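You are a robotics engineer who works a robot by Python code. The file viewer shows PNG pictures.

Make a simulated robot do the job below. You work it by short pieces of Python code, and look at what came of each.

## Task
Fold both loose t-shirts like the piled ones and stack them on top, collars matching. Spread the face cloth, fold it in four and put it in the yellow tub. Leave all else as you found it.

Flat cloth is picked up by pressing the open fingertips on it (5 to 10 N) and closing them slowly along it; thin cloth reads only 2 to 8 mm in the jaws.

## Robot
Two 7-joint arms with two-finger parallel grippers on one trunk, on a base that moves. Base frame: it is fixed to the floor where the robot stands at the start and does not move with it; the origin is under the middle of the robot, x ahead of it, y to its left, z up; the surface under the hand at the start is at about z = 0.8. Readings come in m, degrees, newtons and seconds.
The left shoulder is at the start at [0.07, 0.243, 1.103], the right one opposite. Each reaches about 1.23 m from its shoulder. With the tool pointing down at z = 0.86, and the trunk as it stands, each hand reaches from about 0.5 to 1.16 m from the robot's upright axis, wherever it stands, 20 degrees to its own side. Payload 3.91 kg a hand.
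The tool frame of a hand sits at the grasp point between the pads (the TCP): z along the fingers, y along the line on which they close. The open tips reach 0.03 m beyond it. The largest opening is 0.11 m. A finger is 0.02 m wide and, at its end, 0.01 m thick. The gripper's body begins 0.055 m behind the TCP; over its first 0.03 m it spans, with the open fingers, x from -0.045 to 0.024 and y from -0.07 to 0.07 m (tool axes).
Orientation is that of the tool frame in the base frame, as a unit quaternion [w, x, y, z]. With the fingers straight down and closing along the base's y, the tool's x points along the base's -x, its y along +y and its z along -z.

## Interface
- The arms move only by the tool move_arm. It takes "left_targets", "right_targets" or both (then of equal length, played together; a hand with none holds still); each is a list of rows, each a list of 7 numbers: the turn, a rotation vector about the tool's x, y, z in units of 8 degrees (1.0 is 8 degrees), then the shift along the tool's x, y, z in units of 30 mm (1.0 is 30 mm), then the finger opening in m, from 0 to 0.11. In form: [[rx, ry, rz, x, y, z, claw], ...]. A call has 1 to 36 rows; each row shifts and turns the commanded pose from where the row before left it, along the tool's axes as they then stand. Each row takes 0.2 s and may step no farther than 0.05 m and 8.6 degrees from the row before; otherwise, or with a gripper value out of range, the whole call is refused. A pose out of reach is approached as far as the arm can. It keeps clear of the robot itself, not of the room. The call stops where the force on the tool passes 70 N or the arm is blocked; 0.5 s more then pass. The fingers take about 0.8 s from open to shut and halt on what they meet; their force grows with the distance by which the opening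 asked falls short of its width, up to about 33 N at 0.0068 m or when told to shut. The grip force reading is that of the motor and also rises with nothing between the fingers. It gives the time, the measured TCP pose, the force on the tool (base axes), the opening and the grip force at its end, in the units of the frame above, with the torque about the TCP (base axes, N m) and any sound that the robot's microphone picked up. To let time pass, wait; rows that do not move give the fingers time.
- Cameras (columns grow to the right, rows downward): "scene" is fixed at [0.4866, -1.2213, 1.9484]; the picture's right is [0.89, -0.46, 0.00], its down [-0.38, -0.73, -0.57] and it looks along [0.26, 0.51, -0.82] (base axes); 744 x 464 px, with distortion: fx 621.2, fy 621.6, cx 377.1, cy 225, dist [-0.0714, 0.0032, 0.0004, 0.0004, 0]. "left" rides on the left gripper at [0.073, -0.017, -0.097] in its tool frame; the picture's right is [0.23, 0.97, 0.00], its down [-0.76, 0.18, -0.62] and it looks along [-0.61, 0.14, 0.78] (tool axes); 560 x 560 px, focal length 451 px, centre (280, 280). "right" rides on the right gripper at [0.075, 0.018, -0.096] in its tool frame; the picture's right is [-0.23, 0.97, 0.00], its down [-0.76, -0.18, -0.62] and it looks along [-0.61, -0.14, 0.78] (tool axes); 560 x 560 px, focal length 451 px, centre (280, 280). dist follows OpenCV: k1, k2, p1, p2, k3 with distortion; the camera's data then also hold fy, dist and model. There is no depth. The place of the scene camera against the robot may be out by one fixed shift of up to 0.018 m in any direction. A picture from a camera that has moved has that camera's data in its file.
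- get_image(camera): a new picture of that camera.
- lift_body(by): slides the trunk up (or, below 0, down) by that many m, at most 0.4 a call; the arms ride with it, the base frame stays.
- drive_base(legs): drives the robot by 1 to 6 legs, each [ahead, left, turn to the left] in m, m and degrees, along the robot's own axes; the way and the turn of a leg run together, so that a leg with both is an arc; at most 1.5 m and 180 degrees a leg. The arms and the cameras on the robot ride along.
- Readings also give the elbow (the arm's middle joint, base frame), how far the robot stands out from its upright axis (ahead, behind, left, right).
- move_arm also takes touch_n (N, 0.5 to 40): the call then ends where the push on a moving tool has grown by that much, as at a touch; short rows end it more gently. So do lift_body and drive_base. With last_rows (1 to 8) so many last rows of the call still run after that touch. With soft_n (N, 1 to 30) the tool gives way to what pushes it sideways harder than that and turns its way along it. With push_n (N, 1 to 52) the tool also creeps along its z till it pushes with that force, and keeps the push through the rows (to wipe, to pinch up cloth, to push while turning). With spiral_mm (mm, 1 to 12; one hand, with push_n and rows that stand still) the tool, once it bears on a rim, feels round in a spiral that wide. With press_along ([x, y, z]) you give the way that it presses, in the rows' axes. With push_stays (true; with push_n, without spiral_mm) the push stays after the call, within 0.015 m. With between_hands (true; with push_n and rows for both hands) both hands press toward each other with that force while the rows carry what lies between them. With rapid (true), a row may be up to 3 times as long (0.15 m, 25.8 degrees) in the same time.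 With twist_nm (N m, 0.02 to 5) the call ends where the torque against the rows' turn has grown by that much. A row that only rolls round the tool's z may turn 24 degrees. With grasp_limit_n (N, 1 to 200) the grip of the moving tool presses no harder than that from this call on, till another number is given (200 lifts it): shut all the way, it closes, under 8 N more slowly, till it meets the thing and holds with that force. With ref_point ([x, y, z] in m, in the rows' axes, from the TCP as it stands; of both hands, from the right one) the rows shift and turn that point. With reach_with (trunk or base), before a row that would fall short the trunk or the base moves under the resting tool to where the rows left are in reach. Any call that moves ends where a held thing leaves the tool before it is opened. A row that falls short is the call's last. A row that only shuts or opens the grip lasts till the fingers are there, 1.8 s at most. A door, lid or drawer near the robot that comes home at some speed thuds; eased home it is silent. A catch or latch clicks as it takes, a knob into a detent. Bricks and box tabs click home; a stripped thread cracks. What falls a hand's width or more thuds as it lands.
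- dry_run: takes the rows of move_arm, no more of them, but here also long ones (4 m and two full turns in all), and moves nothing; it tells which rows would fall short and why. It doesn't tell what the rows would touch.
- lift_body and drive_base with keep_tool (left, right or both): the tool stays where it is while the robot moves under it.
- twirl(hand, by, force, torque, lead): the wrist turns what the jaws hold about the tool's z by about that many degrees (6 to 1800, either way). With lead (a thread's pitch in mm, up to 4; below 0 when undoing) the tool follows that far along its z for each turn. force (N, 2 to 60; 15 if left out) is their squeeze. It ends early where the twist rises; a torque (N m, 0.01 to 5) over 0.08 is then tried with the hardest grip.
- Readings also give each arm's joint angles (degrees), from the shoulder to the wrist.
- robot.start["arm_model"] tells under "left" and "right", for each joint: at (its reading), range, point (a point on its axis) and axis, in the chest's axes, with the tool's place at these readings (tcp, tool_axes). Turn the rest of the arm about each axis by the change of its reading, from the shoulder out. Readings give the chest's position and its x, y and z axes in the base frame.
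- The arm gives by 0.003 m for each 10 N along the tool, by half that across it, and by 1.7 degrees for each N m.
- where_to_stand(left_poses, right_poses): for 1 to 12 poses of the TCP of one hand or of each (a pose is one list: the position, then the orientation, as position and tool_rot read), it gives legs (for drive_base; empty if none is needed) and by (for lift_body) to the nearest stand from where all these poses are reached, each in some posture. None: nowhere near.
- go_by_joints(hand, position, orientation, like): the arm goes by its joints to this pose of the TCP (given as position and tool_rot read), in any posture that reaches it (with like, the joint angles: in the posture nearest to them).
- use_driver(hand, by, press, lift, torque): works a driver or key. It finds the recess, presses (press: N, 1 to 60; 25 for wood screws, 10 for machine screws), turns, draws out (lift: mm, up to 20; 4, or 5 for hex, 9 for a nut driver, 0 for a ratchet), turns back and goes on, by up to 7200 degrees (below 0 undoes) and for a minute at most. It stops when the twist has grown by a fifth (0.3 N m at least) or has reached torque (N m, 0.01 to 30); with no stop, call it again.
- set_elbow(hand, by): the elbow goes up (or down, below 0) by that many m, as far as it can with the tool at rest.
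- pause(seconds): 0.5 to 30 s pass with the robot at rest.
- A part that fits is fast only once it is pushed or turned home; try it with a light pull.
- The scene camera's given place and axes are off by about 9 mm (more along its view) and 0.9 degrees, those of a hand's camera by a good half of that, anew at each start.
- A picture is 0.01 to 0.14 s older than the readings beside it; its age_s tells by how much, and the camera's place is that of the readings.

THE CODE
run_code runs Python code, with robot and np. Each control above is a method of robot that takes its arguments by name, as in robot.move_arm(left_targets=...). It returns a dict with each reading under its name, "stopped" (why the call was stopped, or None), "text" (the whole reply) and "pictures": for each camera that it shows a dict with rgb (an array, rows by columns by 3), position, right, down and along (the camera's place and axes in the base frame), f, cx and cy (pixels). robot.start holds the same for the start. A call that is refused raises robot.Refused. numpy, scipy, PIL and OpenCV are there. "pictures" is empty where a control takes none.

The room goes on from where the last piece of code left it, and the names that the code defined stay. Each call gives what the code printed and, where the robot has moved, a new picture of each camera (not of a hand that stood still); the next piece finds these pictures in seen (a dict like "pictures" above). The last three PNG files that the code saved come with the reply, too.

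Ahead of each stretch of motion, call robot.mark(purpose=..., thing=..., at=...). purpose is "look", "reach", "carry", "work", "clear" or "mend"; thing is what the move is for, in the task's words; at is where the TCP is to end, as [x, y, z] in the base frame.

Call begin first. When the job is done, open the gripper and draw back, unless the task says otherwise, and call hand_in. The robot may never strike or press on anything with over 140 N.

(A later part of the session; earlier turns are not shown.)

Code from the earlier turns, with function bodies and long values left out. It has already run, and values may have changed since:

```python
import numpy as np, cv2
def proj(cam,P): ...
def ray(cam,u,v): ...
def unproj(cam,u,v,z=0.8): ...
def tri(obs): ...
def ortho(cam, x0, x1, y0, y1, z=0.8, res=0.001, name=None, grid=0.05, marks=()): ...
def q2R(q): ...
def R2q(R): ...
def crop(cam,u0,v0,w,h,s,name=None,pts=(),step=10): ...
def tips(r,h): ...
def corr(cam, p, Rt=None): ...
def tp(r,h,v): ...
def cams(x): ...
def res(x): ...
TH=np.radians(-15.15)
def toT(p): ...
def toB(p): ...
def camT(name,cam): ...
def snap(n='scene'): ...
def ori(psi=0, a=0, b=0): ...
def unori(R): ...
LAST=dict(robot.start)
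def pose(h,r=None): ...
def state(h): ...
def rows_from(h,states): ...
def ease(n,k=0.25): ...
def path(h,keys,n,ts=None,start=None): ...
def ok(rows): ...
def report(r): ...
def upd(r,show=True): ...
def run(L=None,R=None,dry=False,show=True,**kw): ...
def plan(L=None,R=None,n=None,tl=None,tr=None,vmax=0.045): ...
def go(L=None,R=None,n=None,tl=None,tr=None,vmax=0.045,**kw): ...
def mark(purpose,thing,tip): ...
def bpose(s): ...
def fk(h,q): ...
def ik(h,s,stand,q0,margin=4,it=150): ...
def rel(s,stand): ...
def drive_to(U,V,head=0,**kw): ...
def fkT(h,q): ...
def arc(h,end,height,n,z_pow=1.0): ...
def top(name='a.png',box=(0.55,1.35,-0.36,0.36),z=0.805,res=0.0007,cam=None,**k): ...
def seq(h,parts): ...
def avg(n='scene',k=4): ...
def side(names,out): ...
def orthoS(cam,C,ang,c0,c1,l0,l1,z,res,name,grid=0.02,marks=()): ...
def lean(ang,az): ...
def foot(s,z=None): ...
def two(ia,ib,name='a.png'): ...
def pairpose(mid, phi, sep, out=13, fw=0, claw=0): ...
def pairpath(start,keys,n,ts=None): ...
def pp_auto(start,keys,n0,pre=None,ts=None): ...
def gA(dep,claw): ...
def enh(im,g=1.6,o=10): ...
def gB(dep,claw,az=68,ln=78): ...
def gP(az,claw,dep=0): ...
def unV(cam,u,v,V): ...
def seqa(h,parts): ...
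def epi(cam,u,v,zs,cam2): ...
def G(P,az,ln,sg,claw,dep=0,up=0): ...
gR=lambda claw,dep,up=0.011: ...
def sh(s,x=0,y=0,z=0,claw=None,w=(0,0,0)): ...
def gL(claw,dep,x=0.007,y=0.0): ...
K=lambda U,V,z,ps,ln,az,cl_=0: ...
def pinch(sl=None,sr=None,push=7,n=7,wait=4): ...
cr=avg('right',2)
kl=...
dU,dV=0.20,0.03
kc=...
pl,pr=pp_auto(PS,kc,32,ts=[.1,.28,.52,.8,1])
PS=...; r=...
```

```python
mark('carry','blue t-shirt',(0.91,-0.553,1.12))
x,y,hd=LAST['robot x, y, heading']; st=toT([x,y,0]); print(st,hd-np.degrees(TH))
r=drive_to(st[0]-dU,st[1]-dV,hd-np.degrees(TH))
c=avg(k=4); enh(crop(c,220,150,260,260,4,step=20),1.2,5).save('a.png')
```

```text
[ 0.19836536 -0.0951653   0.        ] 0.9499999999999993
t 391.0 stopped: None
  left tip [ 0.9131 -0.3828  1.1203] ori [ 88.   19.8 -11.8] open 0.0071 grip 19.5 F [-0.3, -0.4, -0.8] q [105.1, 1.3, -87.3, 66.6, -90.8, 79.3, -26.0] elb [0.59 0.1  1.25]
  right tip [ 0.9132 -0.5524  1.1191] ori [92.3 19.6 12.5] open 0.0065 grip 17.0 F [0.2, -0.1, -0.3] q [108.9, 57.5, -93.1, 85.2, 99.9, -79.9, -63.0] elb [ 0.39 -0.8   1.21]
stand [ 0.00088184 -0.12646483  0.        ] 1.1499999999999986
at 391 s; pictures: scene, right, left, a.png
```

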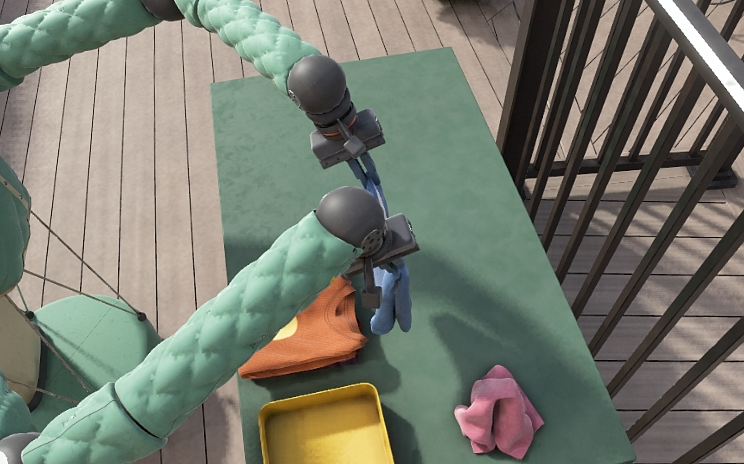

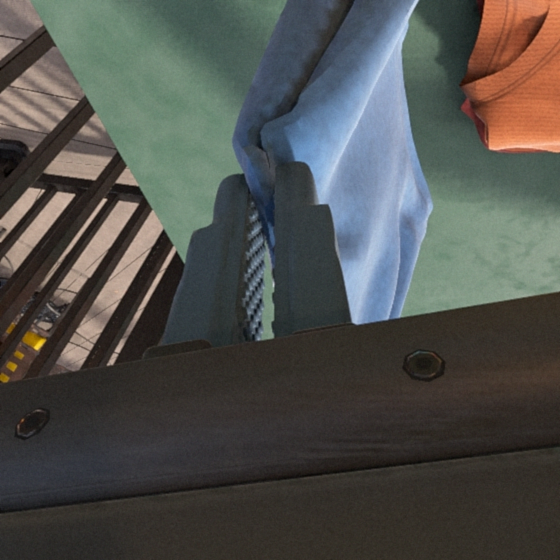

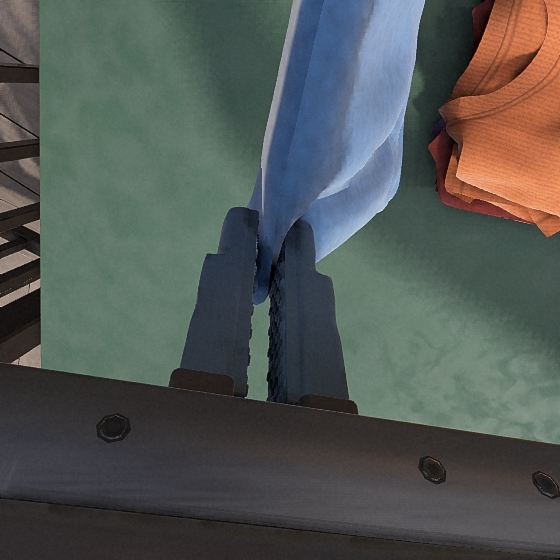

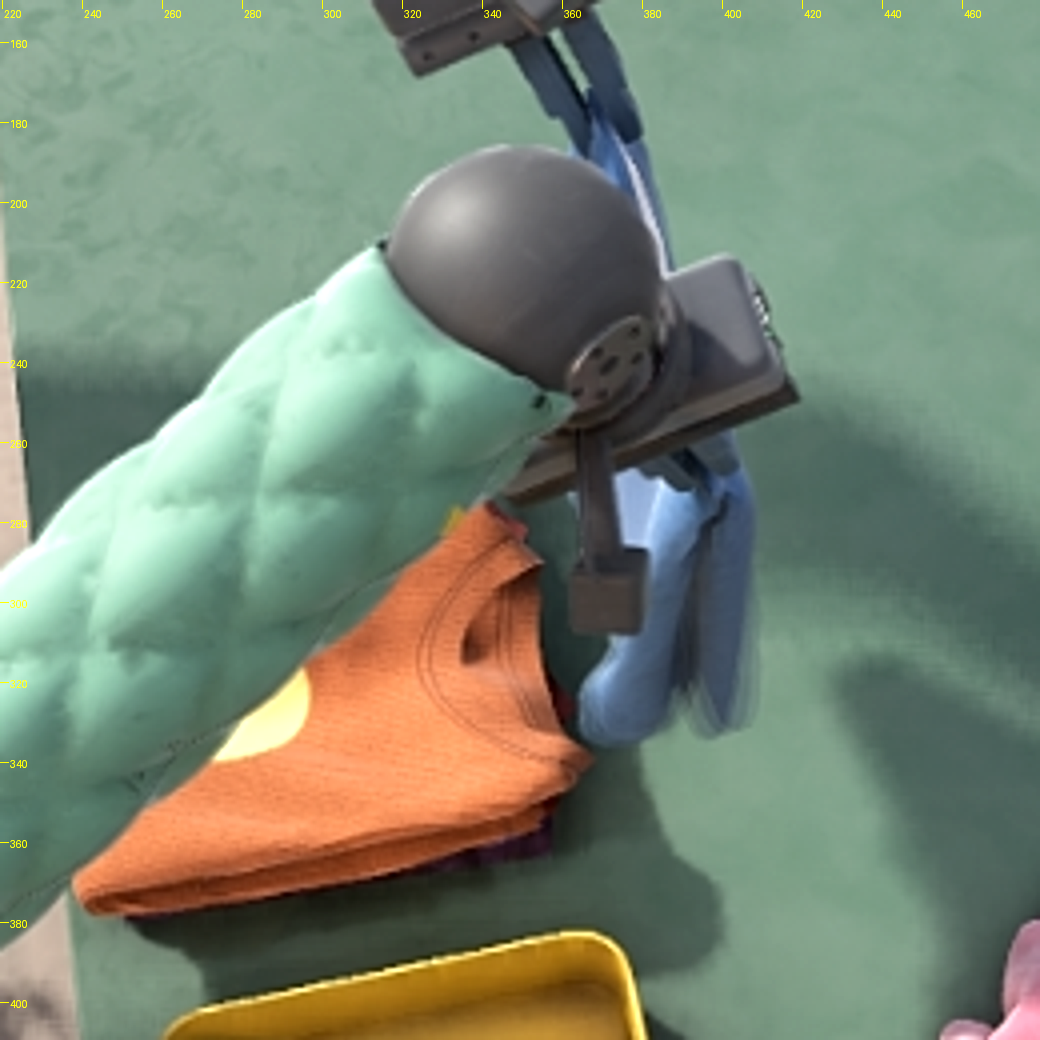

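```python
sL,sR=state('left'),state('right'); m=(sL[:3]+sR[:3])/2; PS=[m[0],m[1],m[2],90,0.17,12,20,0]
k=[[0.91,-0.468,1.068,90,0.17,12,20,0],[0.868,-0.468,1.05,90,0.17,12,24,0],[0.79,-0.468,1.025,90,0.17,12,34,0],[0.715,-0.468,0.968,90,0.17,12,48,0]]
pl,pr=pp_auto(PS,k,18); r=run(pl,pr,dry=True)
if 'every row' in r['text']:
    mark('carry','blue t-shirt',(0.647,-0.553,0.882)); r=run(pl,pr); PS=k[-1]
    c=avg(k=3); enh(crop(c,220,220,180,180,5.5,step=20),1.2,5).save('a.png')
```

```text
every row is in reach
t 397.9 stopped: None
  left tip [ 0.7142 -0.381   0.9691] ori [ 84.3  47.2 -13.6] open 0.0071 grip 19.3 F [0.1, -0.4, -0.6] q [104.2, 7.0, -101.4, 110.5, -131.1, 76.5, 17.2] elb [0.59 0.16 1.23]
  right tip [ 0.7145 -0.5512  0.9682] ori [95.5 47.1 13.4] open 0.0061 grip 17.1 F [0.6, -0.1, 0.1] q [98.2, 86.3, -96.8, 128.2, 63.6, -48.2, -42.4] elb [ 0.15 -0.9   1.11]
at 398 s; pictures: scene, right, left, a.png
```

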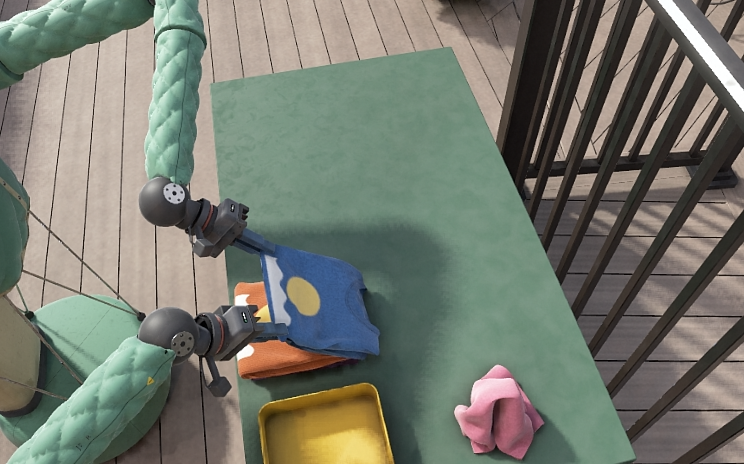

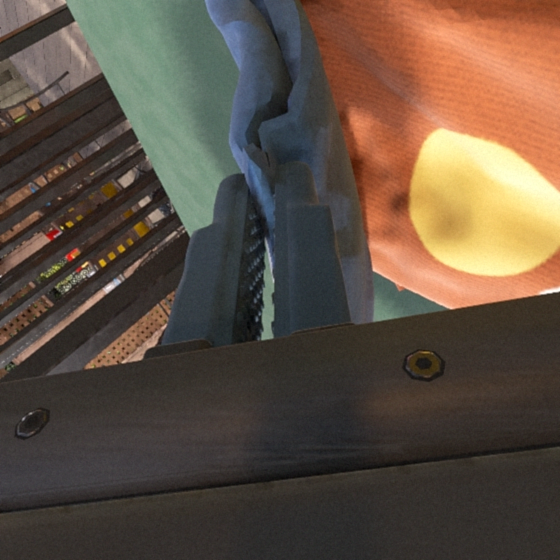

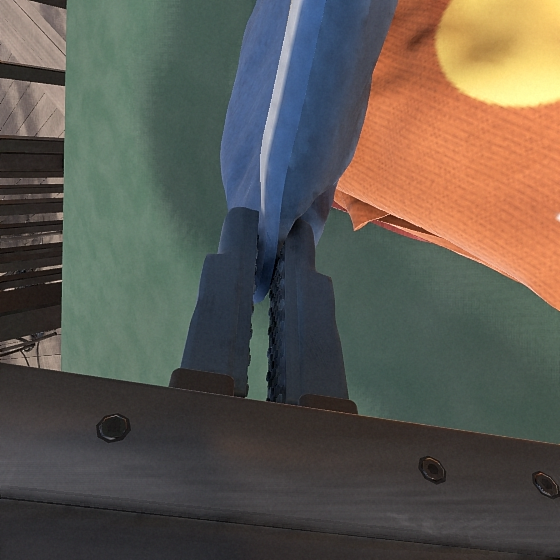

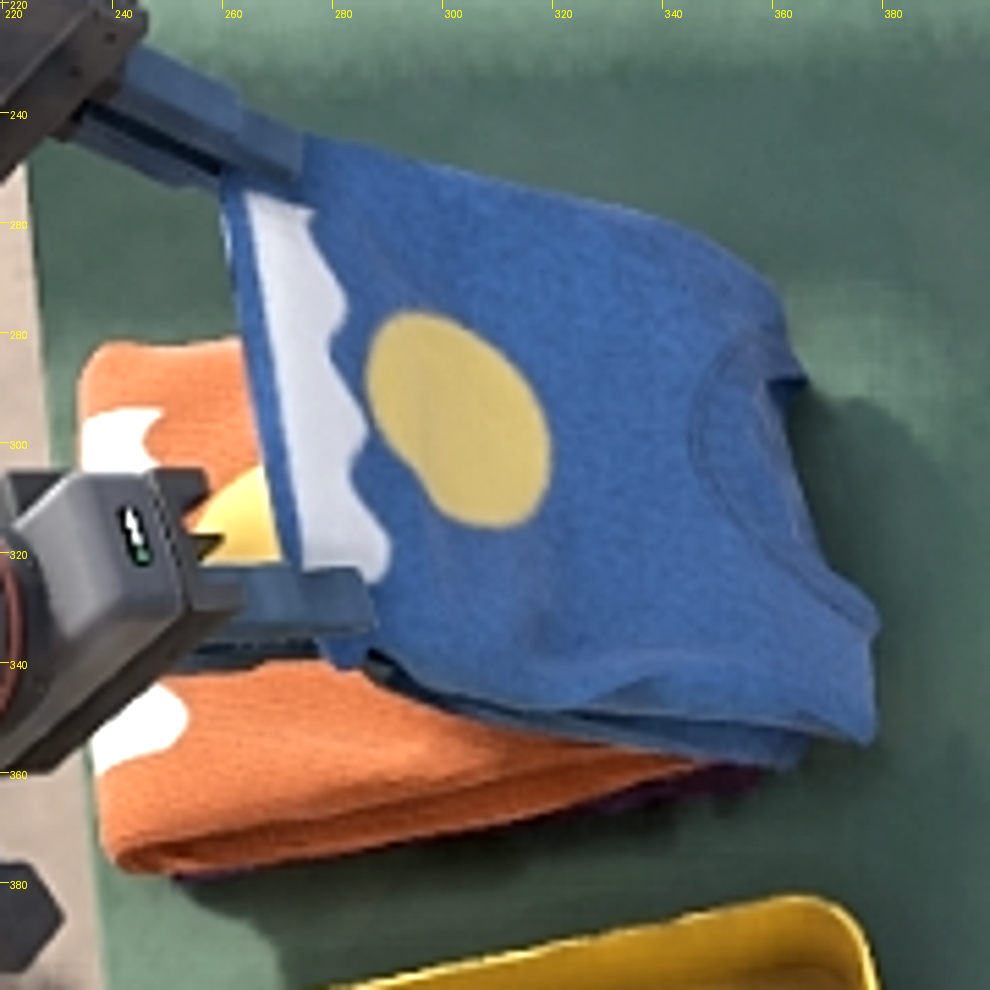

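```python
k=[[0.672,-0.469,0.92,90,0.17,11,60,0],[0.646,-0.469,0.884,90,0.17,10,70,0]]
pl,pr=pp_auto(PS,k,10); r=run(pl,pr,dry=True)
if 'every row' in r['text']:
    r=run(pl,pr); PS=k[-1]
    c=avg(k=4); enh(crop(c,210,230,180,170,5.5,step=20),1.2,5).save('a.png'); ortho(c,0.55,0.95,-0.66,-0.3,z=0.885,res=0.0005,name='b.png')
```

```text
every row is in reach
t 401.1 stopped: None
  left tip [ 0.6456 -0.384   0.8843] ori [ 83.5  69.2 -12.6] open 0.0068 grip 18.4 F [0.5, -0.4, -0.7] q [103.8, -3.7, -116.8, 117.3, -154.9, 93.5, 38.3] elb [0.59 0.06 1.22]
  right tip [ 0.6473 -0.5542  0.884 ] ori [96.8 69.4 12.8] open 0.0061 grip 16.5 F [0.4, 0.0, 0.1] q [88.1, 94.4, -109.0, 137.6, -2.1, -34.5, 0.3] elb [ 0.08 -0.91  1.09]
at 402 s; pictures: scene, right, left, a.png, b.png
```

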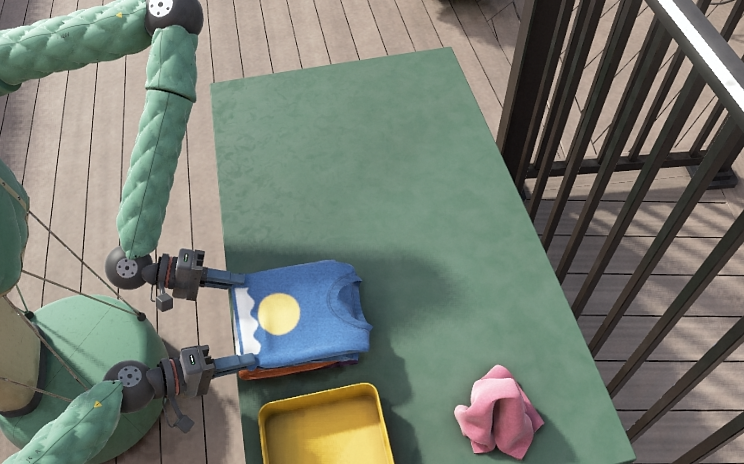

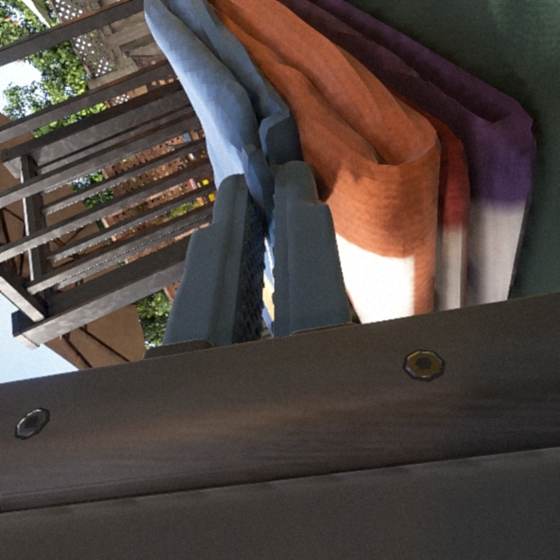

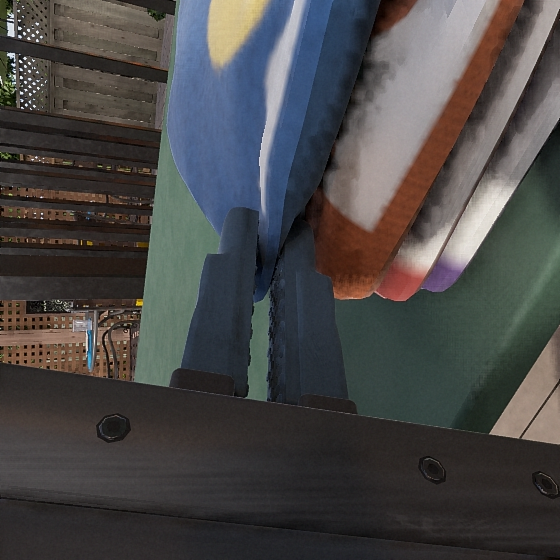

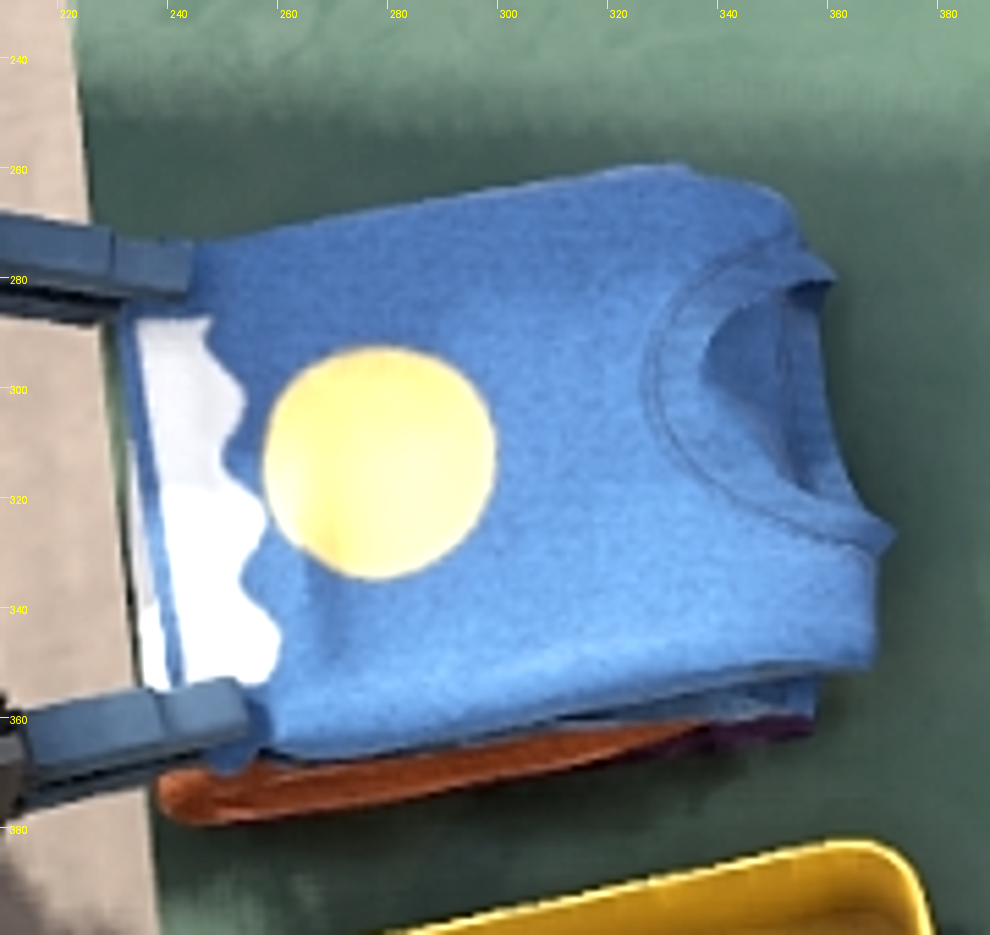

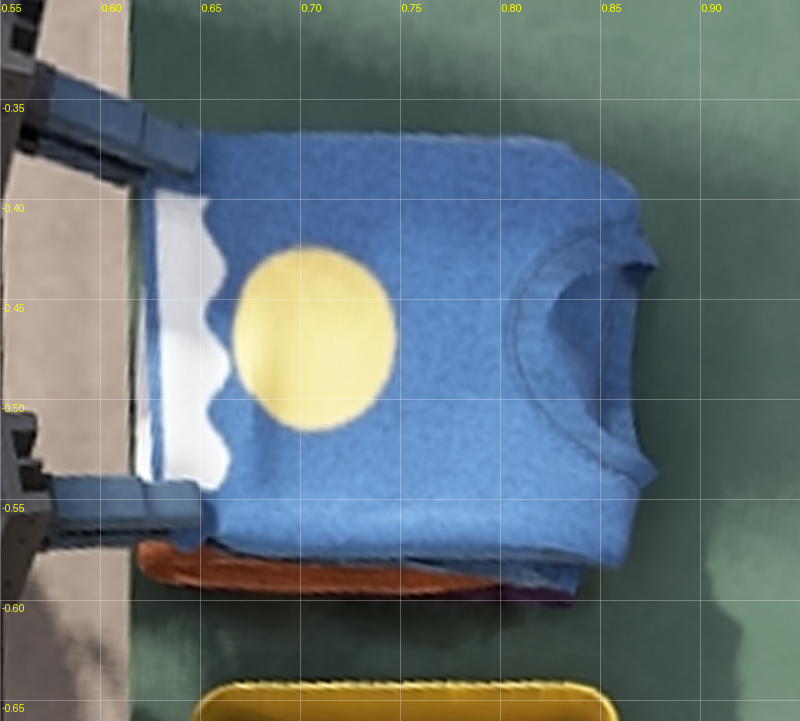

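```python
c=avg(k=10); enh(crop(c,445,355,110,109,10,step=10),1.25,20).save('a.png'); ortho(c,0.95,1.2,-0.87,-0.6,z=0.815,res=0.0003,grid=0.02,name='b.png');
```

```text
at 406 s; pictures: a.png, b.png
```

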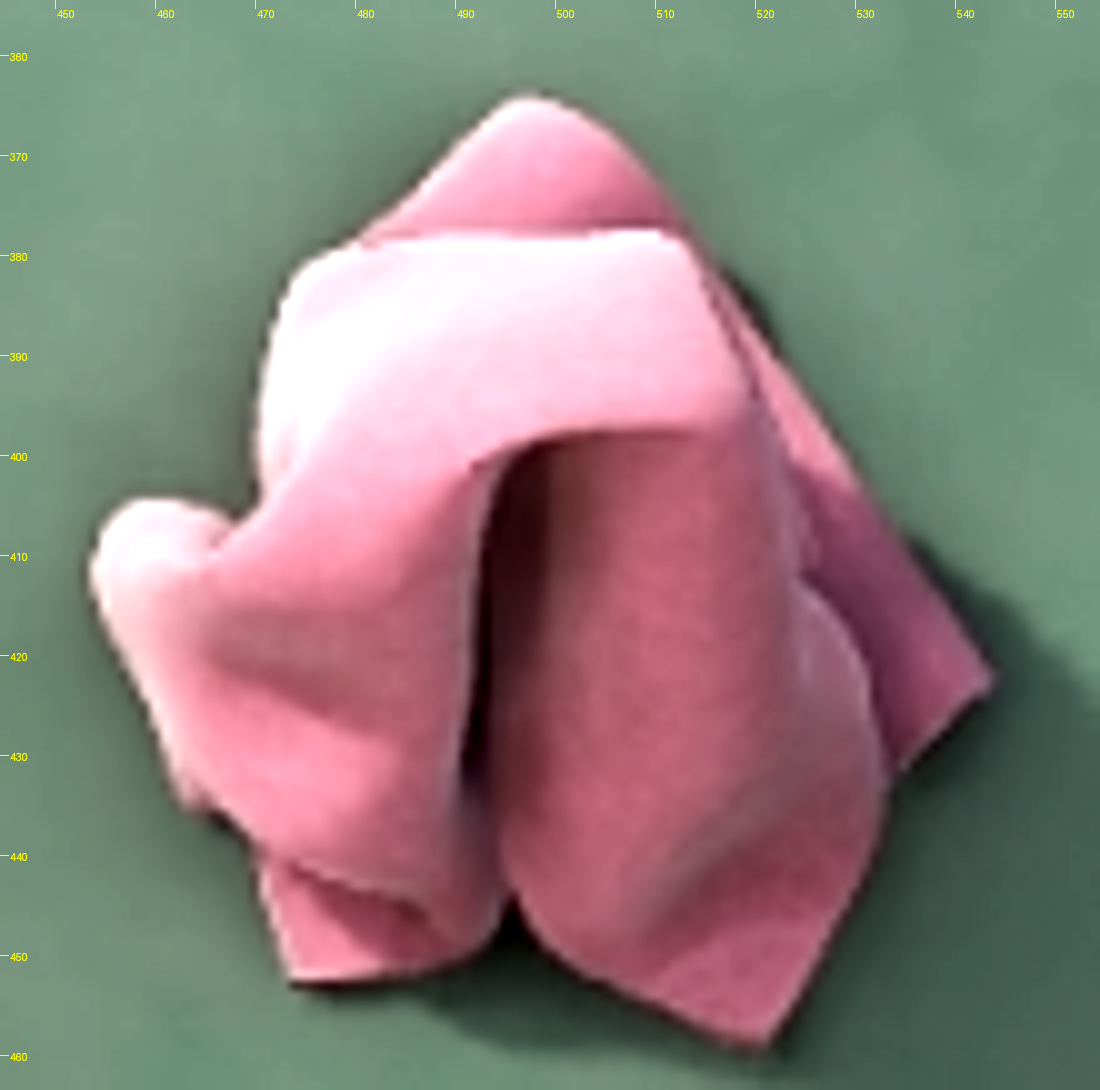

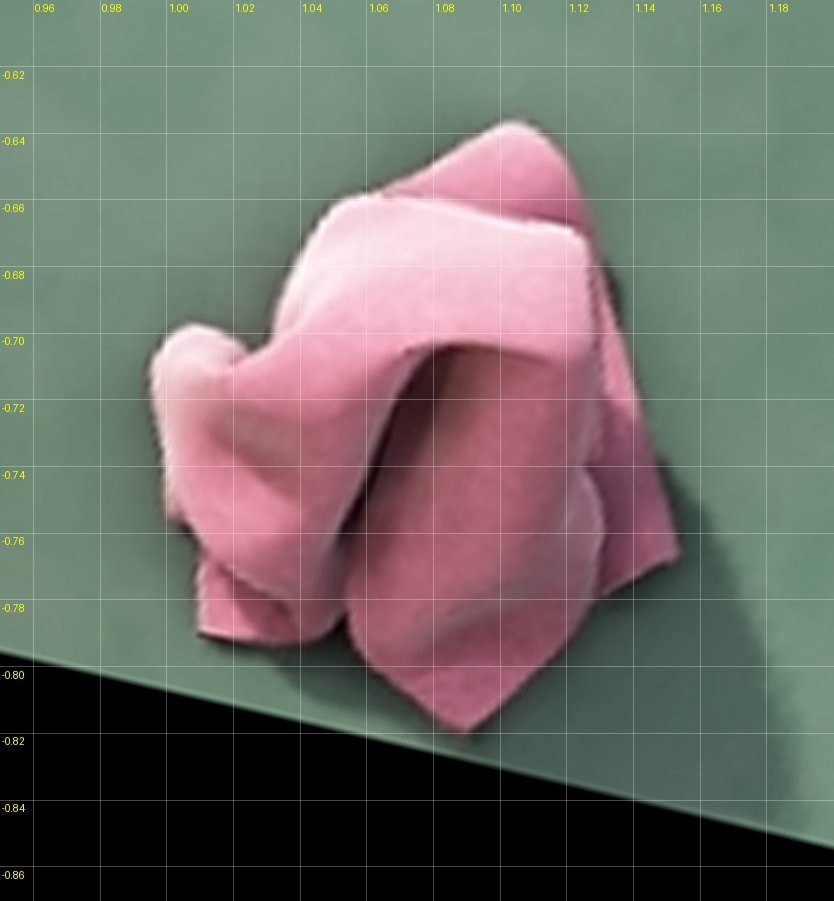

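```python
P0=[0.6445,-0.469,0.888,90,0.17,10,70,0.02]
a=pairpath(PS,[P0],3); a[0][:,6]=0.02;a[1][:,6]=0.02
P1=[0.603,-0.469,0.902,90,0.18,10,68,0.02]
b=pairpath(P0,[[0.625,-0.469,0.893,90,0.173,10,70,0.02],P1],5)
Lk=[(0.59,-0.35,0.95,86,55,-12,0.025),(0.63,-0.24,1.0,88,25,-8,0.03),(0.68,-0.13,1.0,90,5,-5,0.034)]
Rk=[(0.60,-0.58,0.955,92,55,12,0.025),(0.72,-0.66,1.0,55,25,12,0.03),(0.865,-0.735,0.96,5,0,8,0.032)]
pl=np.vstack([a[0],b[0],path('left',Lk,20,ts=[.22,.6,1],start=b[0][-1])]); pr=np.vstack([a[1],b[1],path('right',Rk,20,ts=[.22,.6,1],start=b[1][-1])])
good=ok(rows_from('left',pl)) and ok(rows_from('right',pr)); print(good); r=run(pl,pr,dry=True)
if good and 'every row' in r['text']:
    mark('clear','blue t-shirt',pr[-1]); r=run(pl,pr)
```

```text
False
every row is in reach
at 409 s; pictures: scene
```

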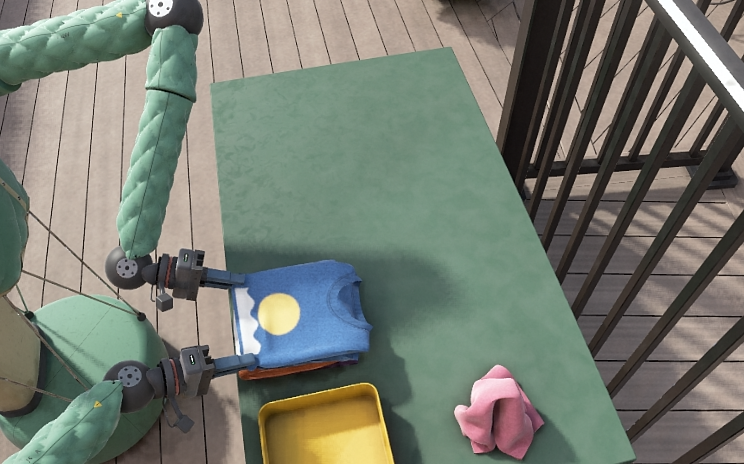

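```python
pl=np.vstack([a[0],b[0],path('left',Lk,24,ts=[.2,.58,1],start=b[0][-1])]); pr=np.vstack([a[1],b[1],path('right',Rk,24,ts=[.2,.58,1],start=b[1][-1])])
good=ok(rows_from('left',pl)) and ok(rows_from('right',pr)); print(good); r=run(pl,pr,dry=True)
if good and 'every row' in r['text']:
    mark('clear','blue t-shirt',pr[-1]); r=run(pl,pr)
```

```text
True
every row is in reach
t 416.5 stopped: None
  left tip [ 0.682  -0.1301  0.9997] ori [89.8  5.3 -4.8] open 0.033 grip 0.1 F [0.1, -0.2, 0.3] q [107.0, 31.5, -96.2, 113.1, -80.4, 81.0, -10.2] elb [0.52 0.38 1.24]
  right tip [ 0.8652 -0.7344  0.9604] ori [4.9 0.1 8. ] open 0.0323 grip 0.1 F [-0.3, -0.8, 0.0] q [92.8, 62.8, -84.8, 73.7, 96.7, -95.5, 7.7] elb [ 0.36 -0.83  1.12]
at 417 s; pictures: scene, right, left
```

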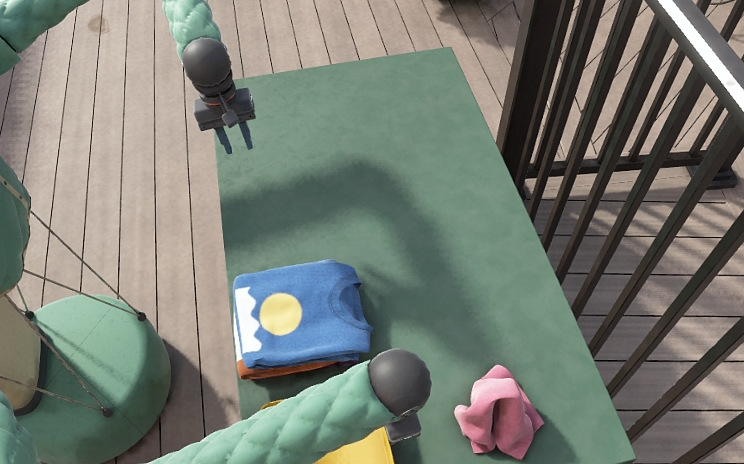

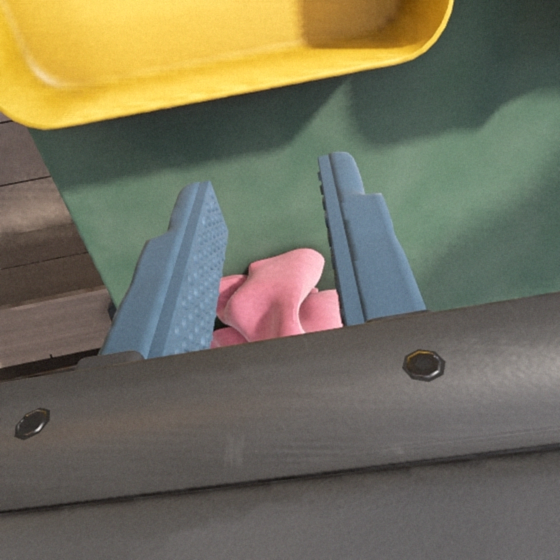

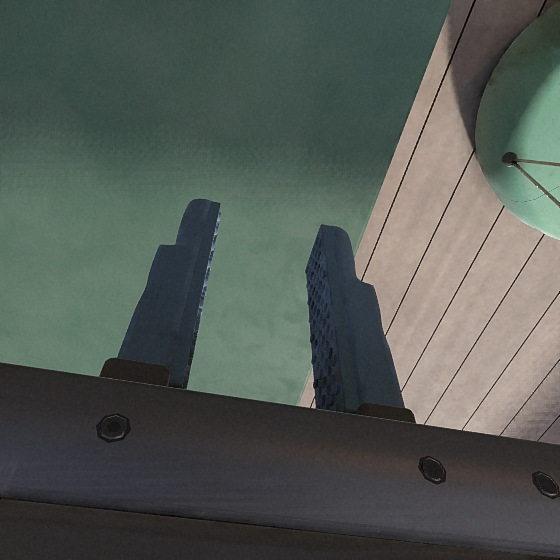

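```python
mark('reach','face cloth',(1.065,-0.81,0.96))
r=drive_to(0.205,-0.20,1.0)
cr=avg('right',5); c=avg(k=4); enh(crop(cr,100,0,400,340,3,step=20),1.15,10).save('a.png'); ortho(cr,0.95,1.2,-0.87,-0.6,z=0.81,res=0.0003,grid=0.02,name='b.png');
```

```text
t 419.4 stopped: None
  left tip [ 0.8885 -0.2104  1.0003] ori [89.3  5.1 -5. ] open 0.033 grip 0.1 F [0.0, -0.3, 0.2] q [107.0, 31.6, -96.1, 113.2, -80.3, 81.0, -10.2] elb [0.74 0.3  1.24]
  right tip [ 1.0661 -0.8163  0.9621] ori [4.4 0.2 8.1] open 0.0323 grip 0.0 F [-0.1, -0.5, -0.2] q [92.8, 62.9, -84.7, 73.9, 96.7, -95.5, 7.8] elb [ 0.56 -0.9   1.12]
stand [ 0.20727827 -0.19925353  0.        ] 0.34999999999999787
Traceback (most recent call last):
  File "code144", line 3, in <module>
    cr=avg('right',5); c=avg(k=4); enh(crop(cr,100,0,400,340,3,step=20),1.15,10).save('a.png'); ortho(cr,0.95,1.2,-0.87,-0.6,z=0.81,res=0.0003,grid=0.02,name='b.png');
  File "code20", line 3, in avg
    cs=[snap(n) for _ in range(k)]; c=cs[0]; c['rgb']=np.mean([x['rgb'] for x in cs],0).astype(np.uint8); return c
        ~~~~^^^
  File "code5", line 14, in snap
    r=robot.get_image(camera=n); return camT(n,r['pictures'][n])
                                        ~~~~^^^^^^^^^^^^^^^^^^^^
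  File "code5", line 9, in camT
    Rt=A@np.linalg.inv(A0)@q2R(st[name+'_tool_rot'])
                               ~~^^^^^^^^^^^^^^^^^^
IndexError: only integers, slices (`:`), ellipsis (`...`), numpy.newaxis (`None`) and integer or boolean arrays are valid indices
at 419 s; pictures: scene, right, left
```

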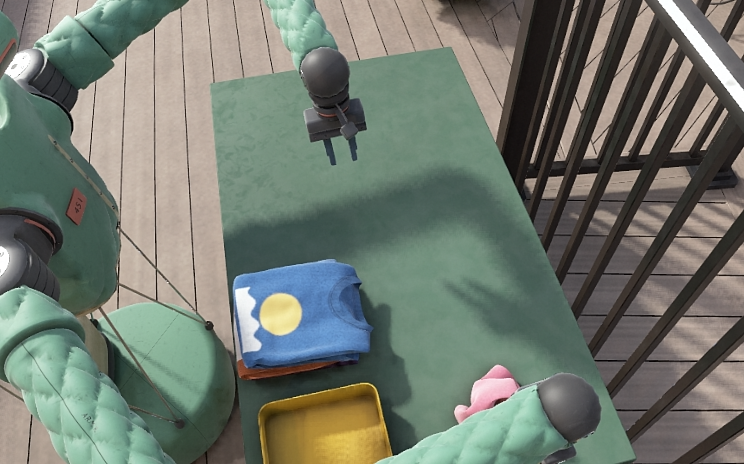

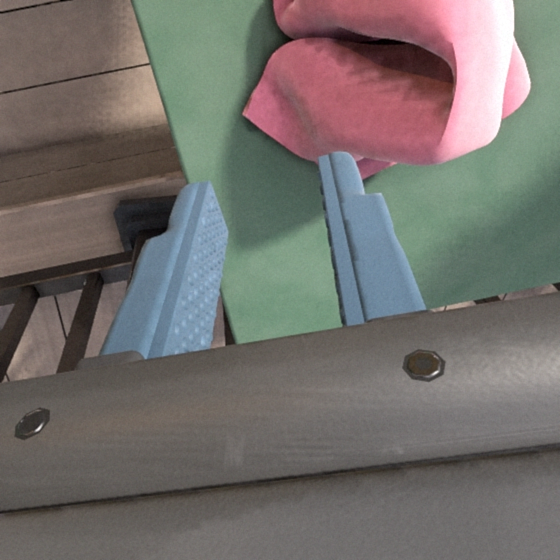

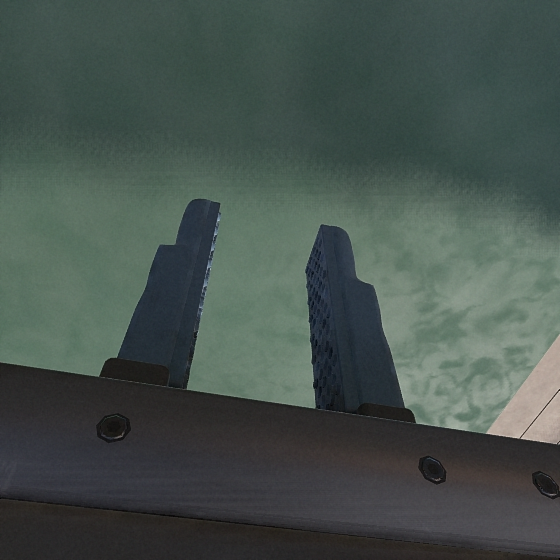

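```python
st=robot.start
cP=c
cr=avg('right',5); enh(crop(cr,200,0,360,220,3.5,step=20),1.3,30).save('a.png'); ortho(cr,0.95,1.2,-0.87,-0.6,z=0.81,res=0.0003,grid=0.02,name='b.png');
print(tri([(cr,243,115),(cP,521,459)]),tri([(cr,365,180),(cP,544,422.5)]))
```

```text
(array([ 1.09228024, -0.81717325,  0.80136748]), [0.0008835157661441272, 0.0008835157661439552]) (array([ 1.16406315, -0.74661738,  0.78162999]), [0.010966664816940967, 0.010966664816940575])
at 419 s; pictures: a.png, b.png
```

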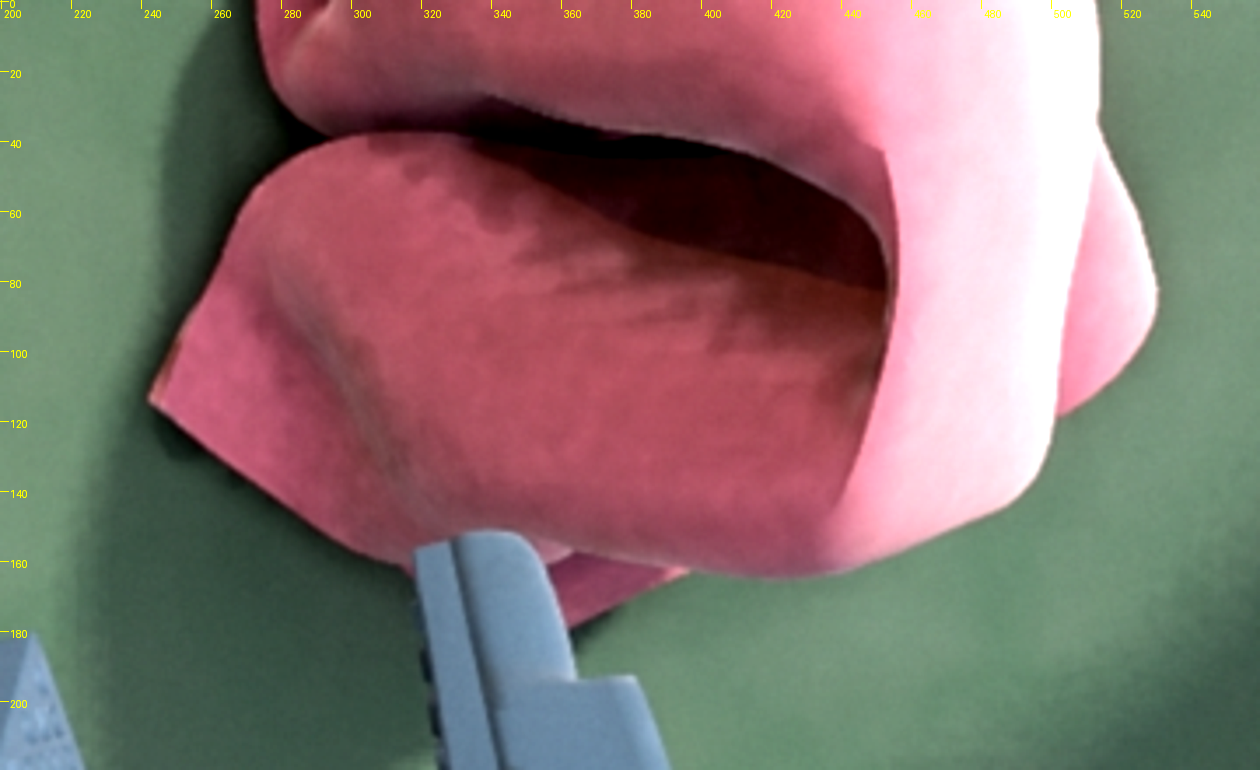

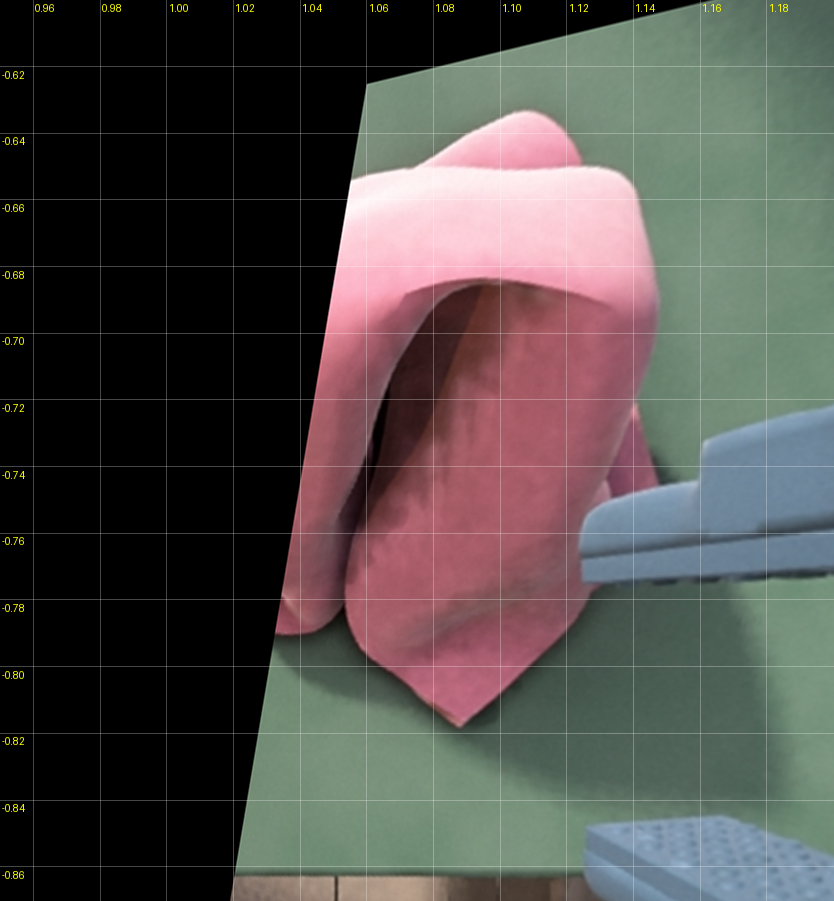

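```python
mark('reach','face cloth',(1.091,-0.806,0.81))
go(R=[(1.086,-0.81,0.86,2,0,7,0.028),(1.0915,-0.8065,0.81,0,0,6,0.028)],n=9,show=False)
cr_p=avg('right',1)
mark('work','face cloth',(1.091,-0.794,0.803))
r=pinch(sr=+1,push=7,n=6,wait=3)
cr=avg('right',2); two(enh(crop(cr_p,150,0,300,300,2.7,step=20),1.3,10),enh(crop(cr,150,0,300,300,2.7,step=20),1.3,10),'a.png')
```

```text
t 424.1 stopped: None
  left tip [ 0.8891 -0.2106  0.9996] ori [89.3  5.  -4.9] open 0.033 grip 0.0 F [0.1, 0.0, 0.3] q [106.9, 31.5, -96.2, 113.0, -80.3, 81.0, -10.3] elb [0.74 0.3  1.24]
  right tip [ 1.092  -0.7945  0.8032] ori [-0.3  0.   5.9] open 0.0037 grip 6.8 F [-1.1, -2.2, 6.2] q [82.6, 59.3, -86.5, 71.5, 92.9, -84.4, 12.2] elb [ 0.59 -0.89  1.07]
at 424 s; pictures: scene, right, a.png
```

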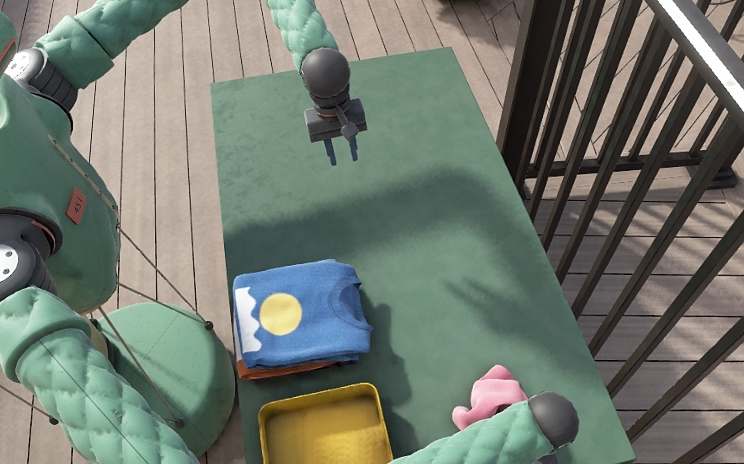

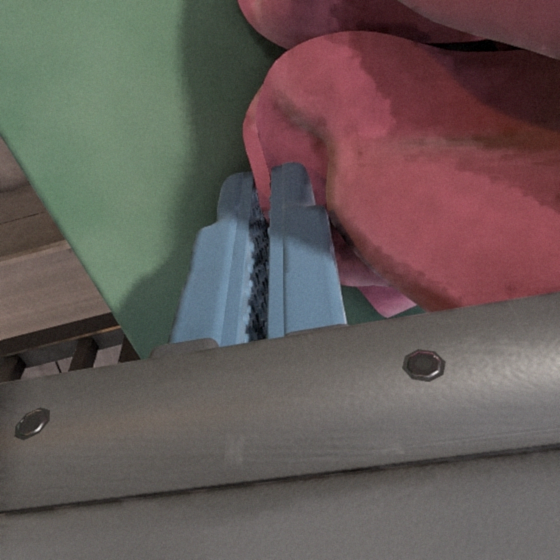

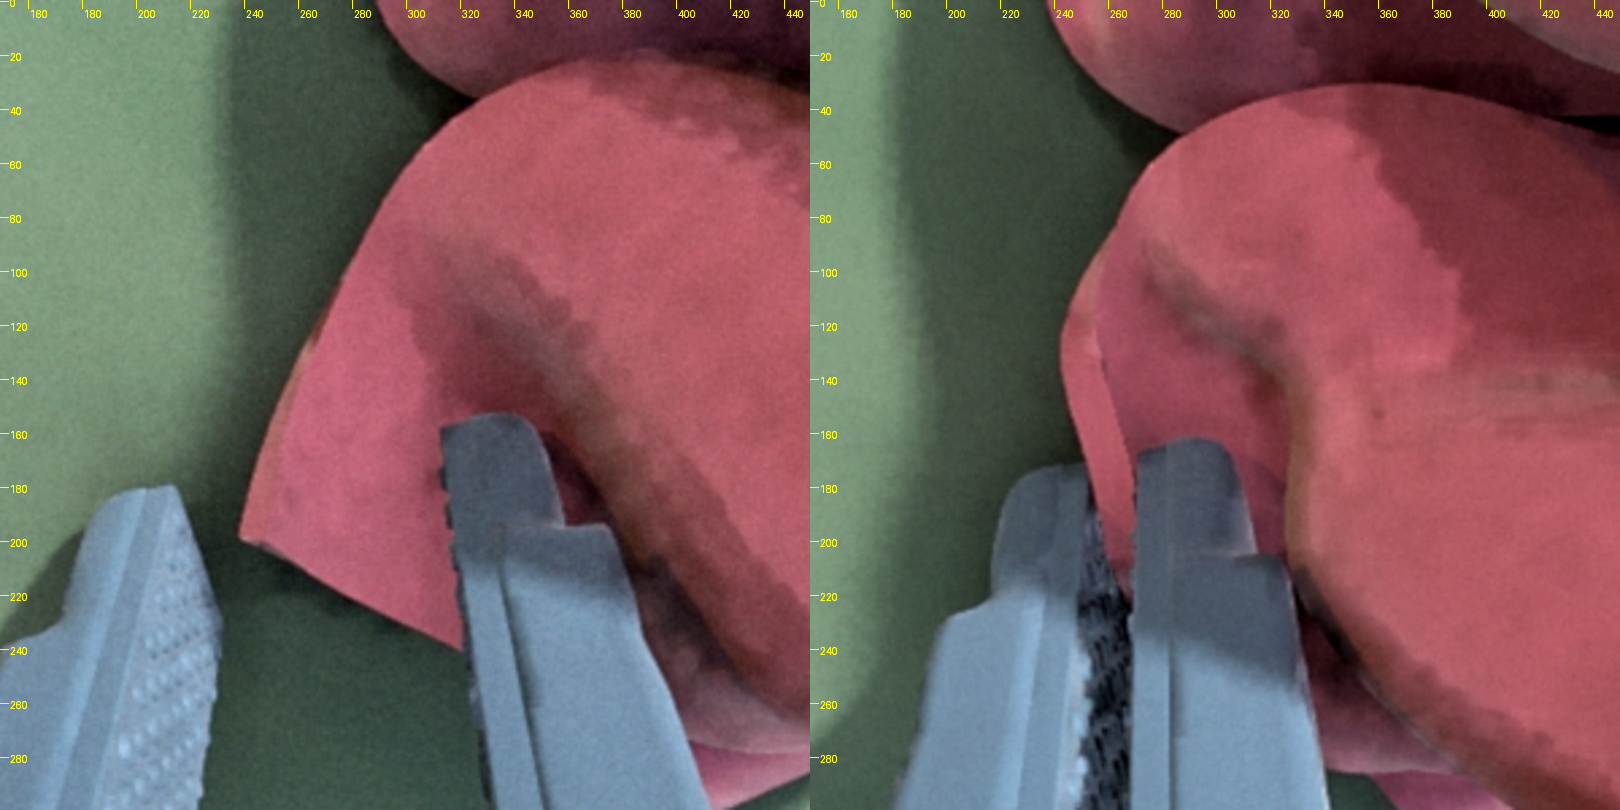

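```python
Rk=[(1.09,-0.775,0.88,2,2,6,0),(1.08,-0.69,1.06,15,8,8,0),(1.05,-0.50,1.22,38,16,12,0),(1.0,-0.28,1.26,60,20,16,0)]
Lk=[(0.93,-0.10,1.03,85,0,-25,0.034),K(1.04,-0.02,1.06,75,76,255,0.036)]
pl,pr=plan(Lk,Rk,n=28); good=ok(rows_from('left',pl)) and ok(rows_from('right',pr)); print(good)
r=run(pl,pr,dry=True)
if good and 'every row' in r['text']:
    mark('work','face cloth',pr[-1]); r=run(pl,pr)
```

```text
True
every row is in reach
t 430.9 stopped: None
  left tip [ 1.0412 -0.021   1.0612] ori [ 74.9 -19.6 -73.7] open 0.036 grip 0.1 F [0.3, -0.2, 0.7] q [77.6, 48.3, -69.0, 84.6, -27.3, 74.8, -75.2] elb [0.65 0.43 1.04]
  right tip [ 0.9982 -0.2798  1.2568] ori [60.2 19.8 16.1] open 0.0037 grip 6.7 F [0.3, -0.5, -0.2] q [106.7, 38.0, -72.6, 99.4, 96.6, -91.3, 4.7] elb [ 0.71 -0.74  1.25]
at 431 s; pictures: scene, right, left
```

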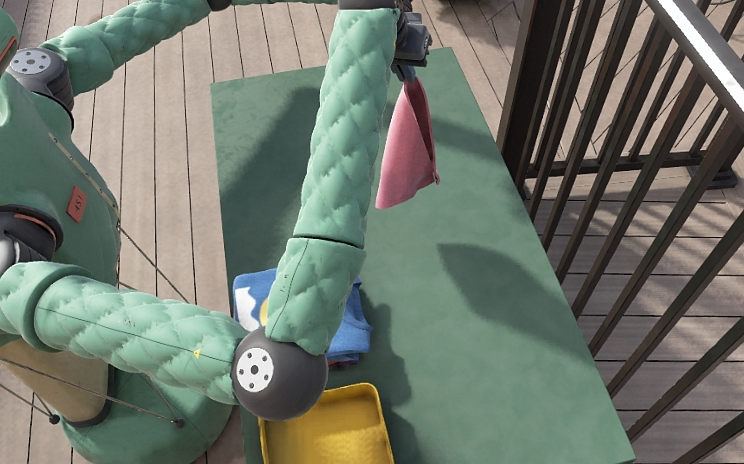

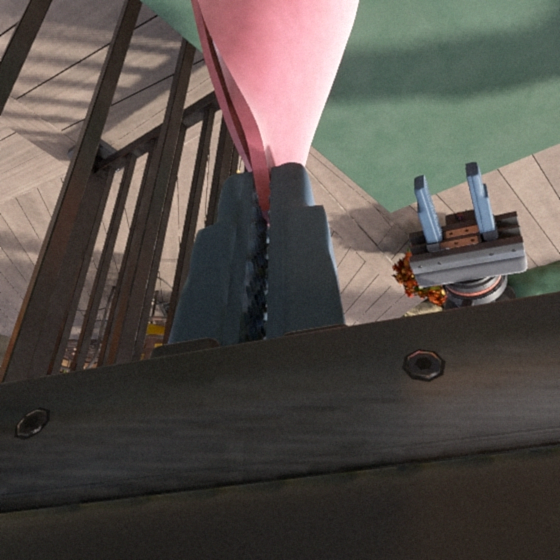

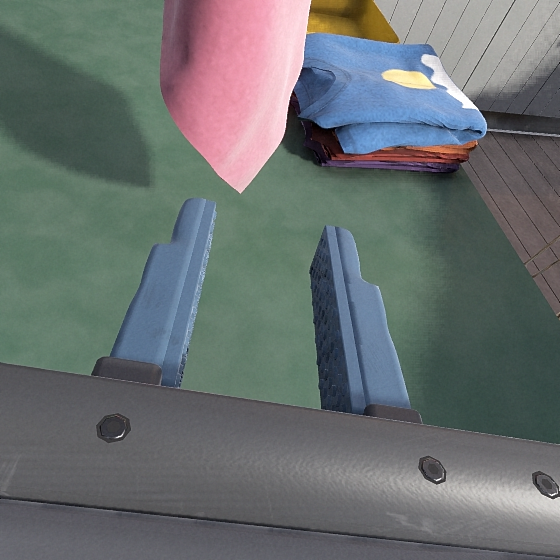

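```python
r=upd(robot.pause(seconds=1.0),False)
c=avg(k=5);cl=avg('left',3);cr=avg('right',3)
two(enh(crop(c,365,65,90,155,7,step=10),1.3,20),enh(crop(cr,170,0,150,230,4.5,step=20),1.3,20),'a.png')
enh(crop(cl,280,20,220,170,5,step=20),1.3,10).save('b.png')
print(tri([(c,376,207),(cl,241,193)]))
```

```text
(array([ 0.96697719, -0.2487238 ,  0.86321959]), [0.01817931811069807, 0.018179318110698405])
at 435 s; pictures: scene, a.png, b.png
```

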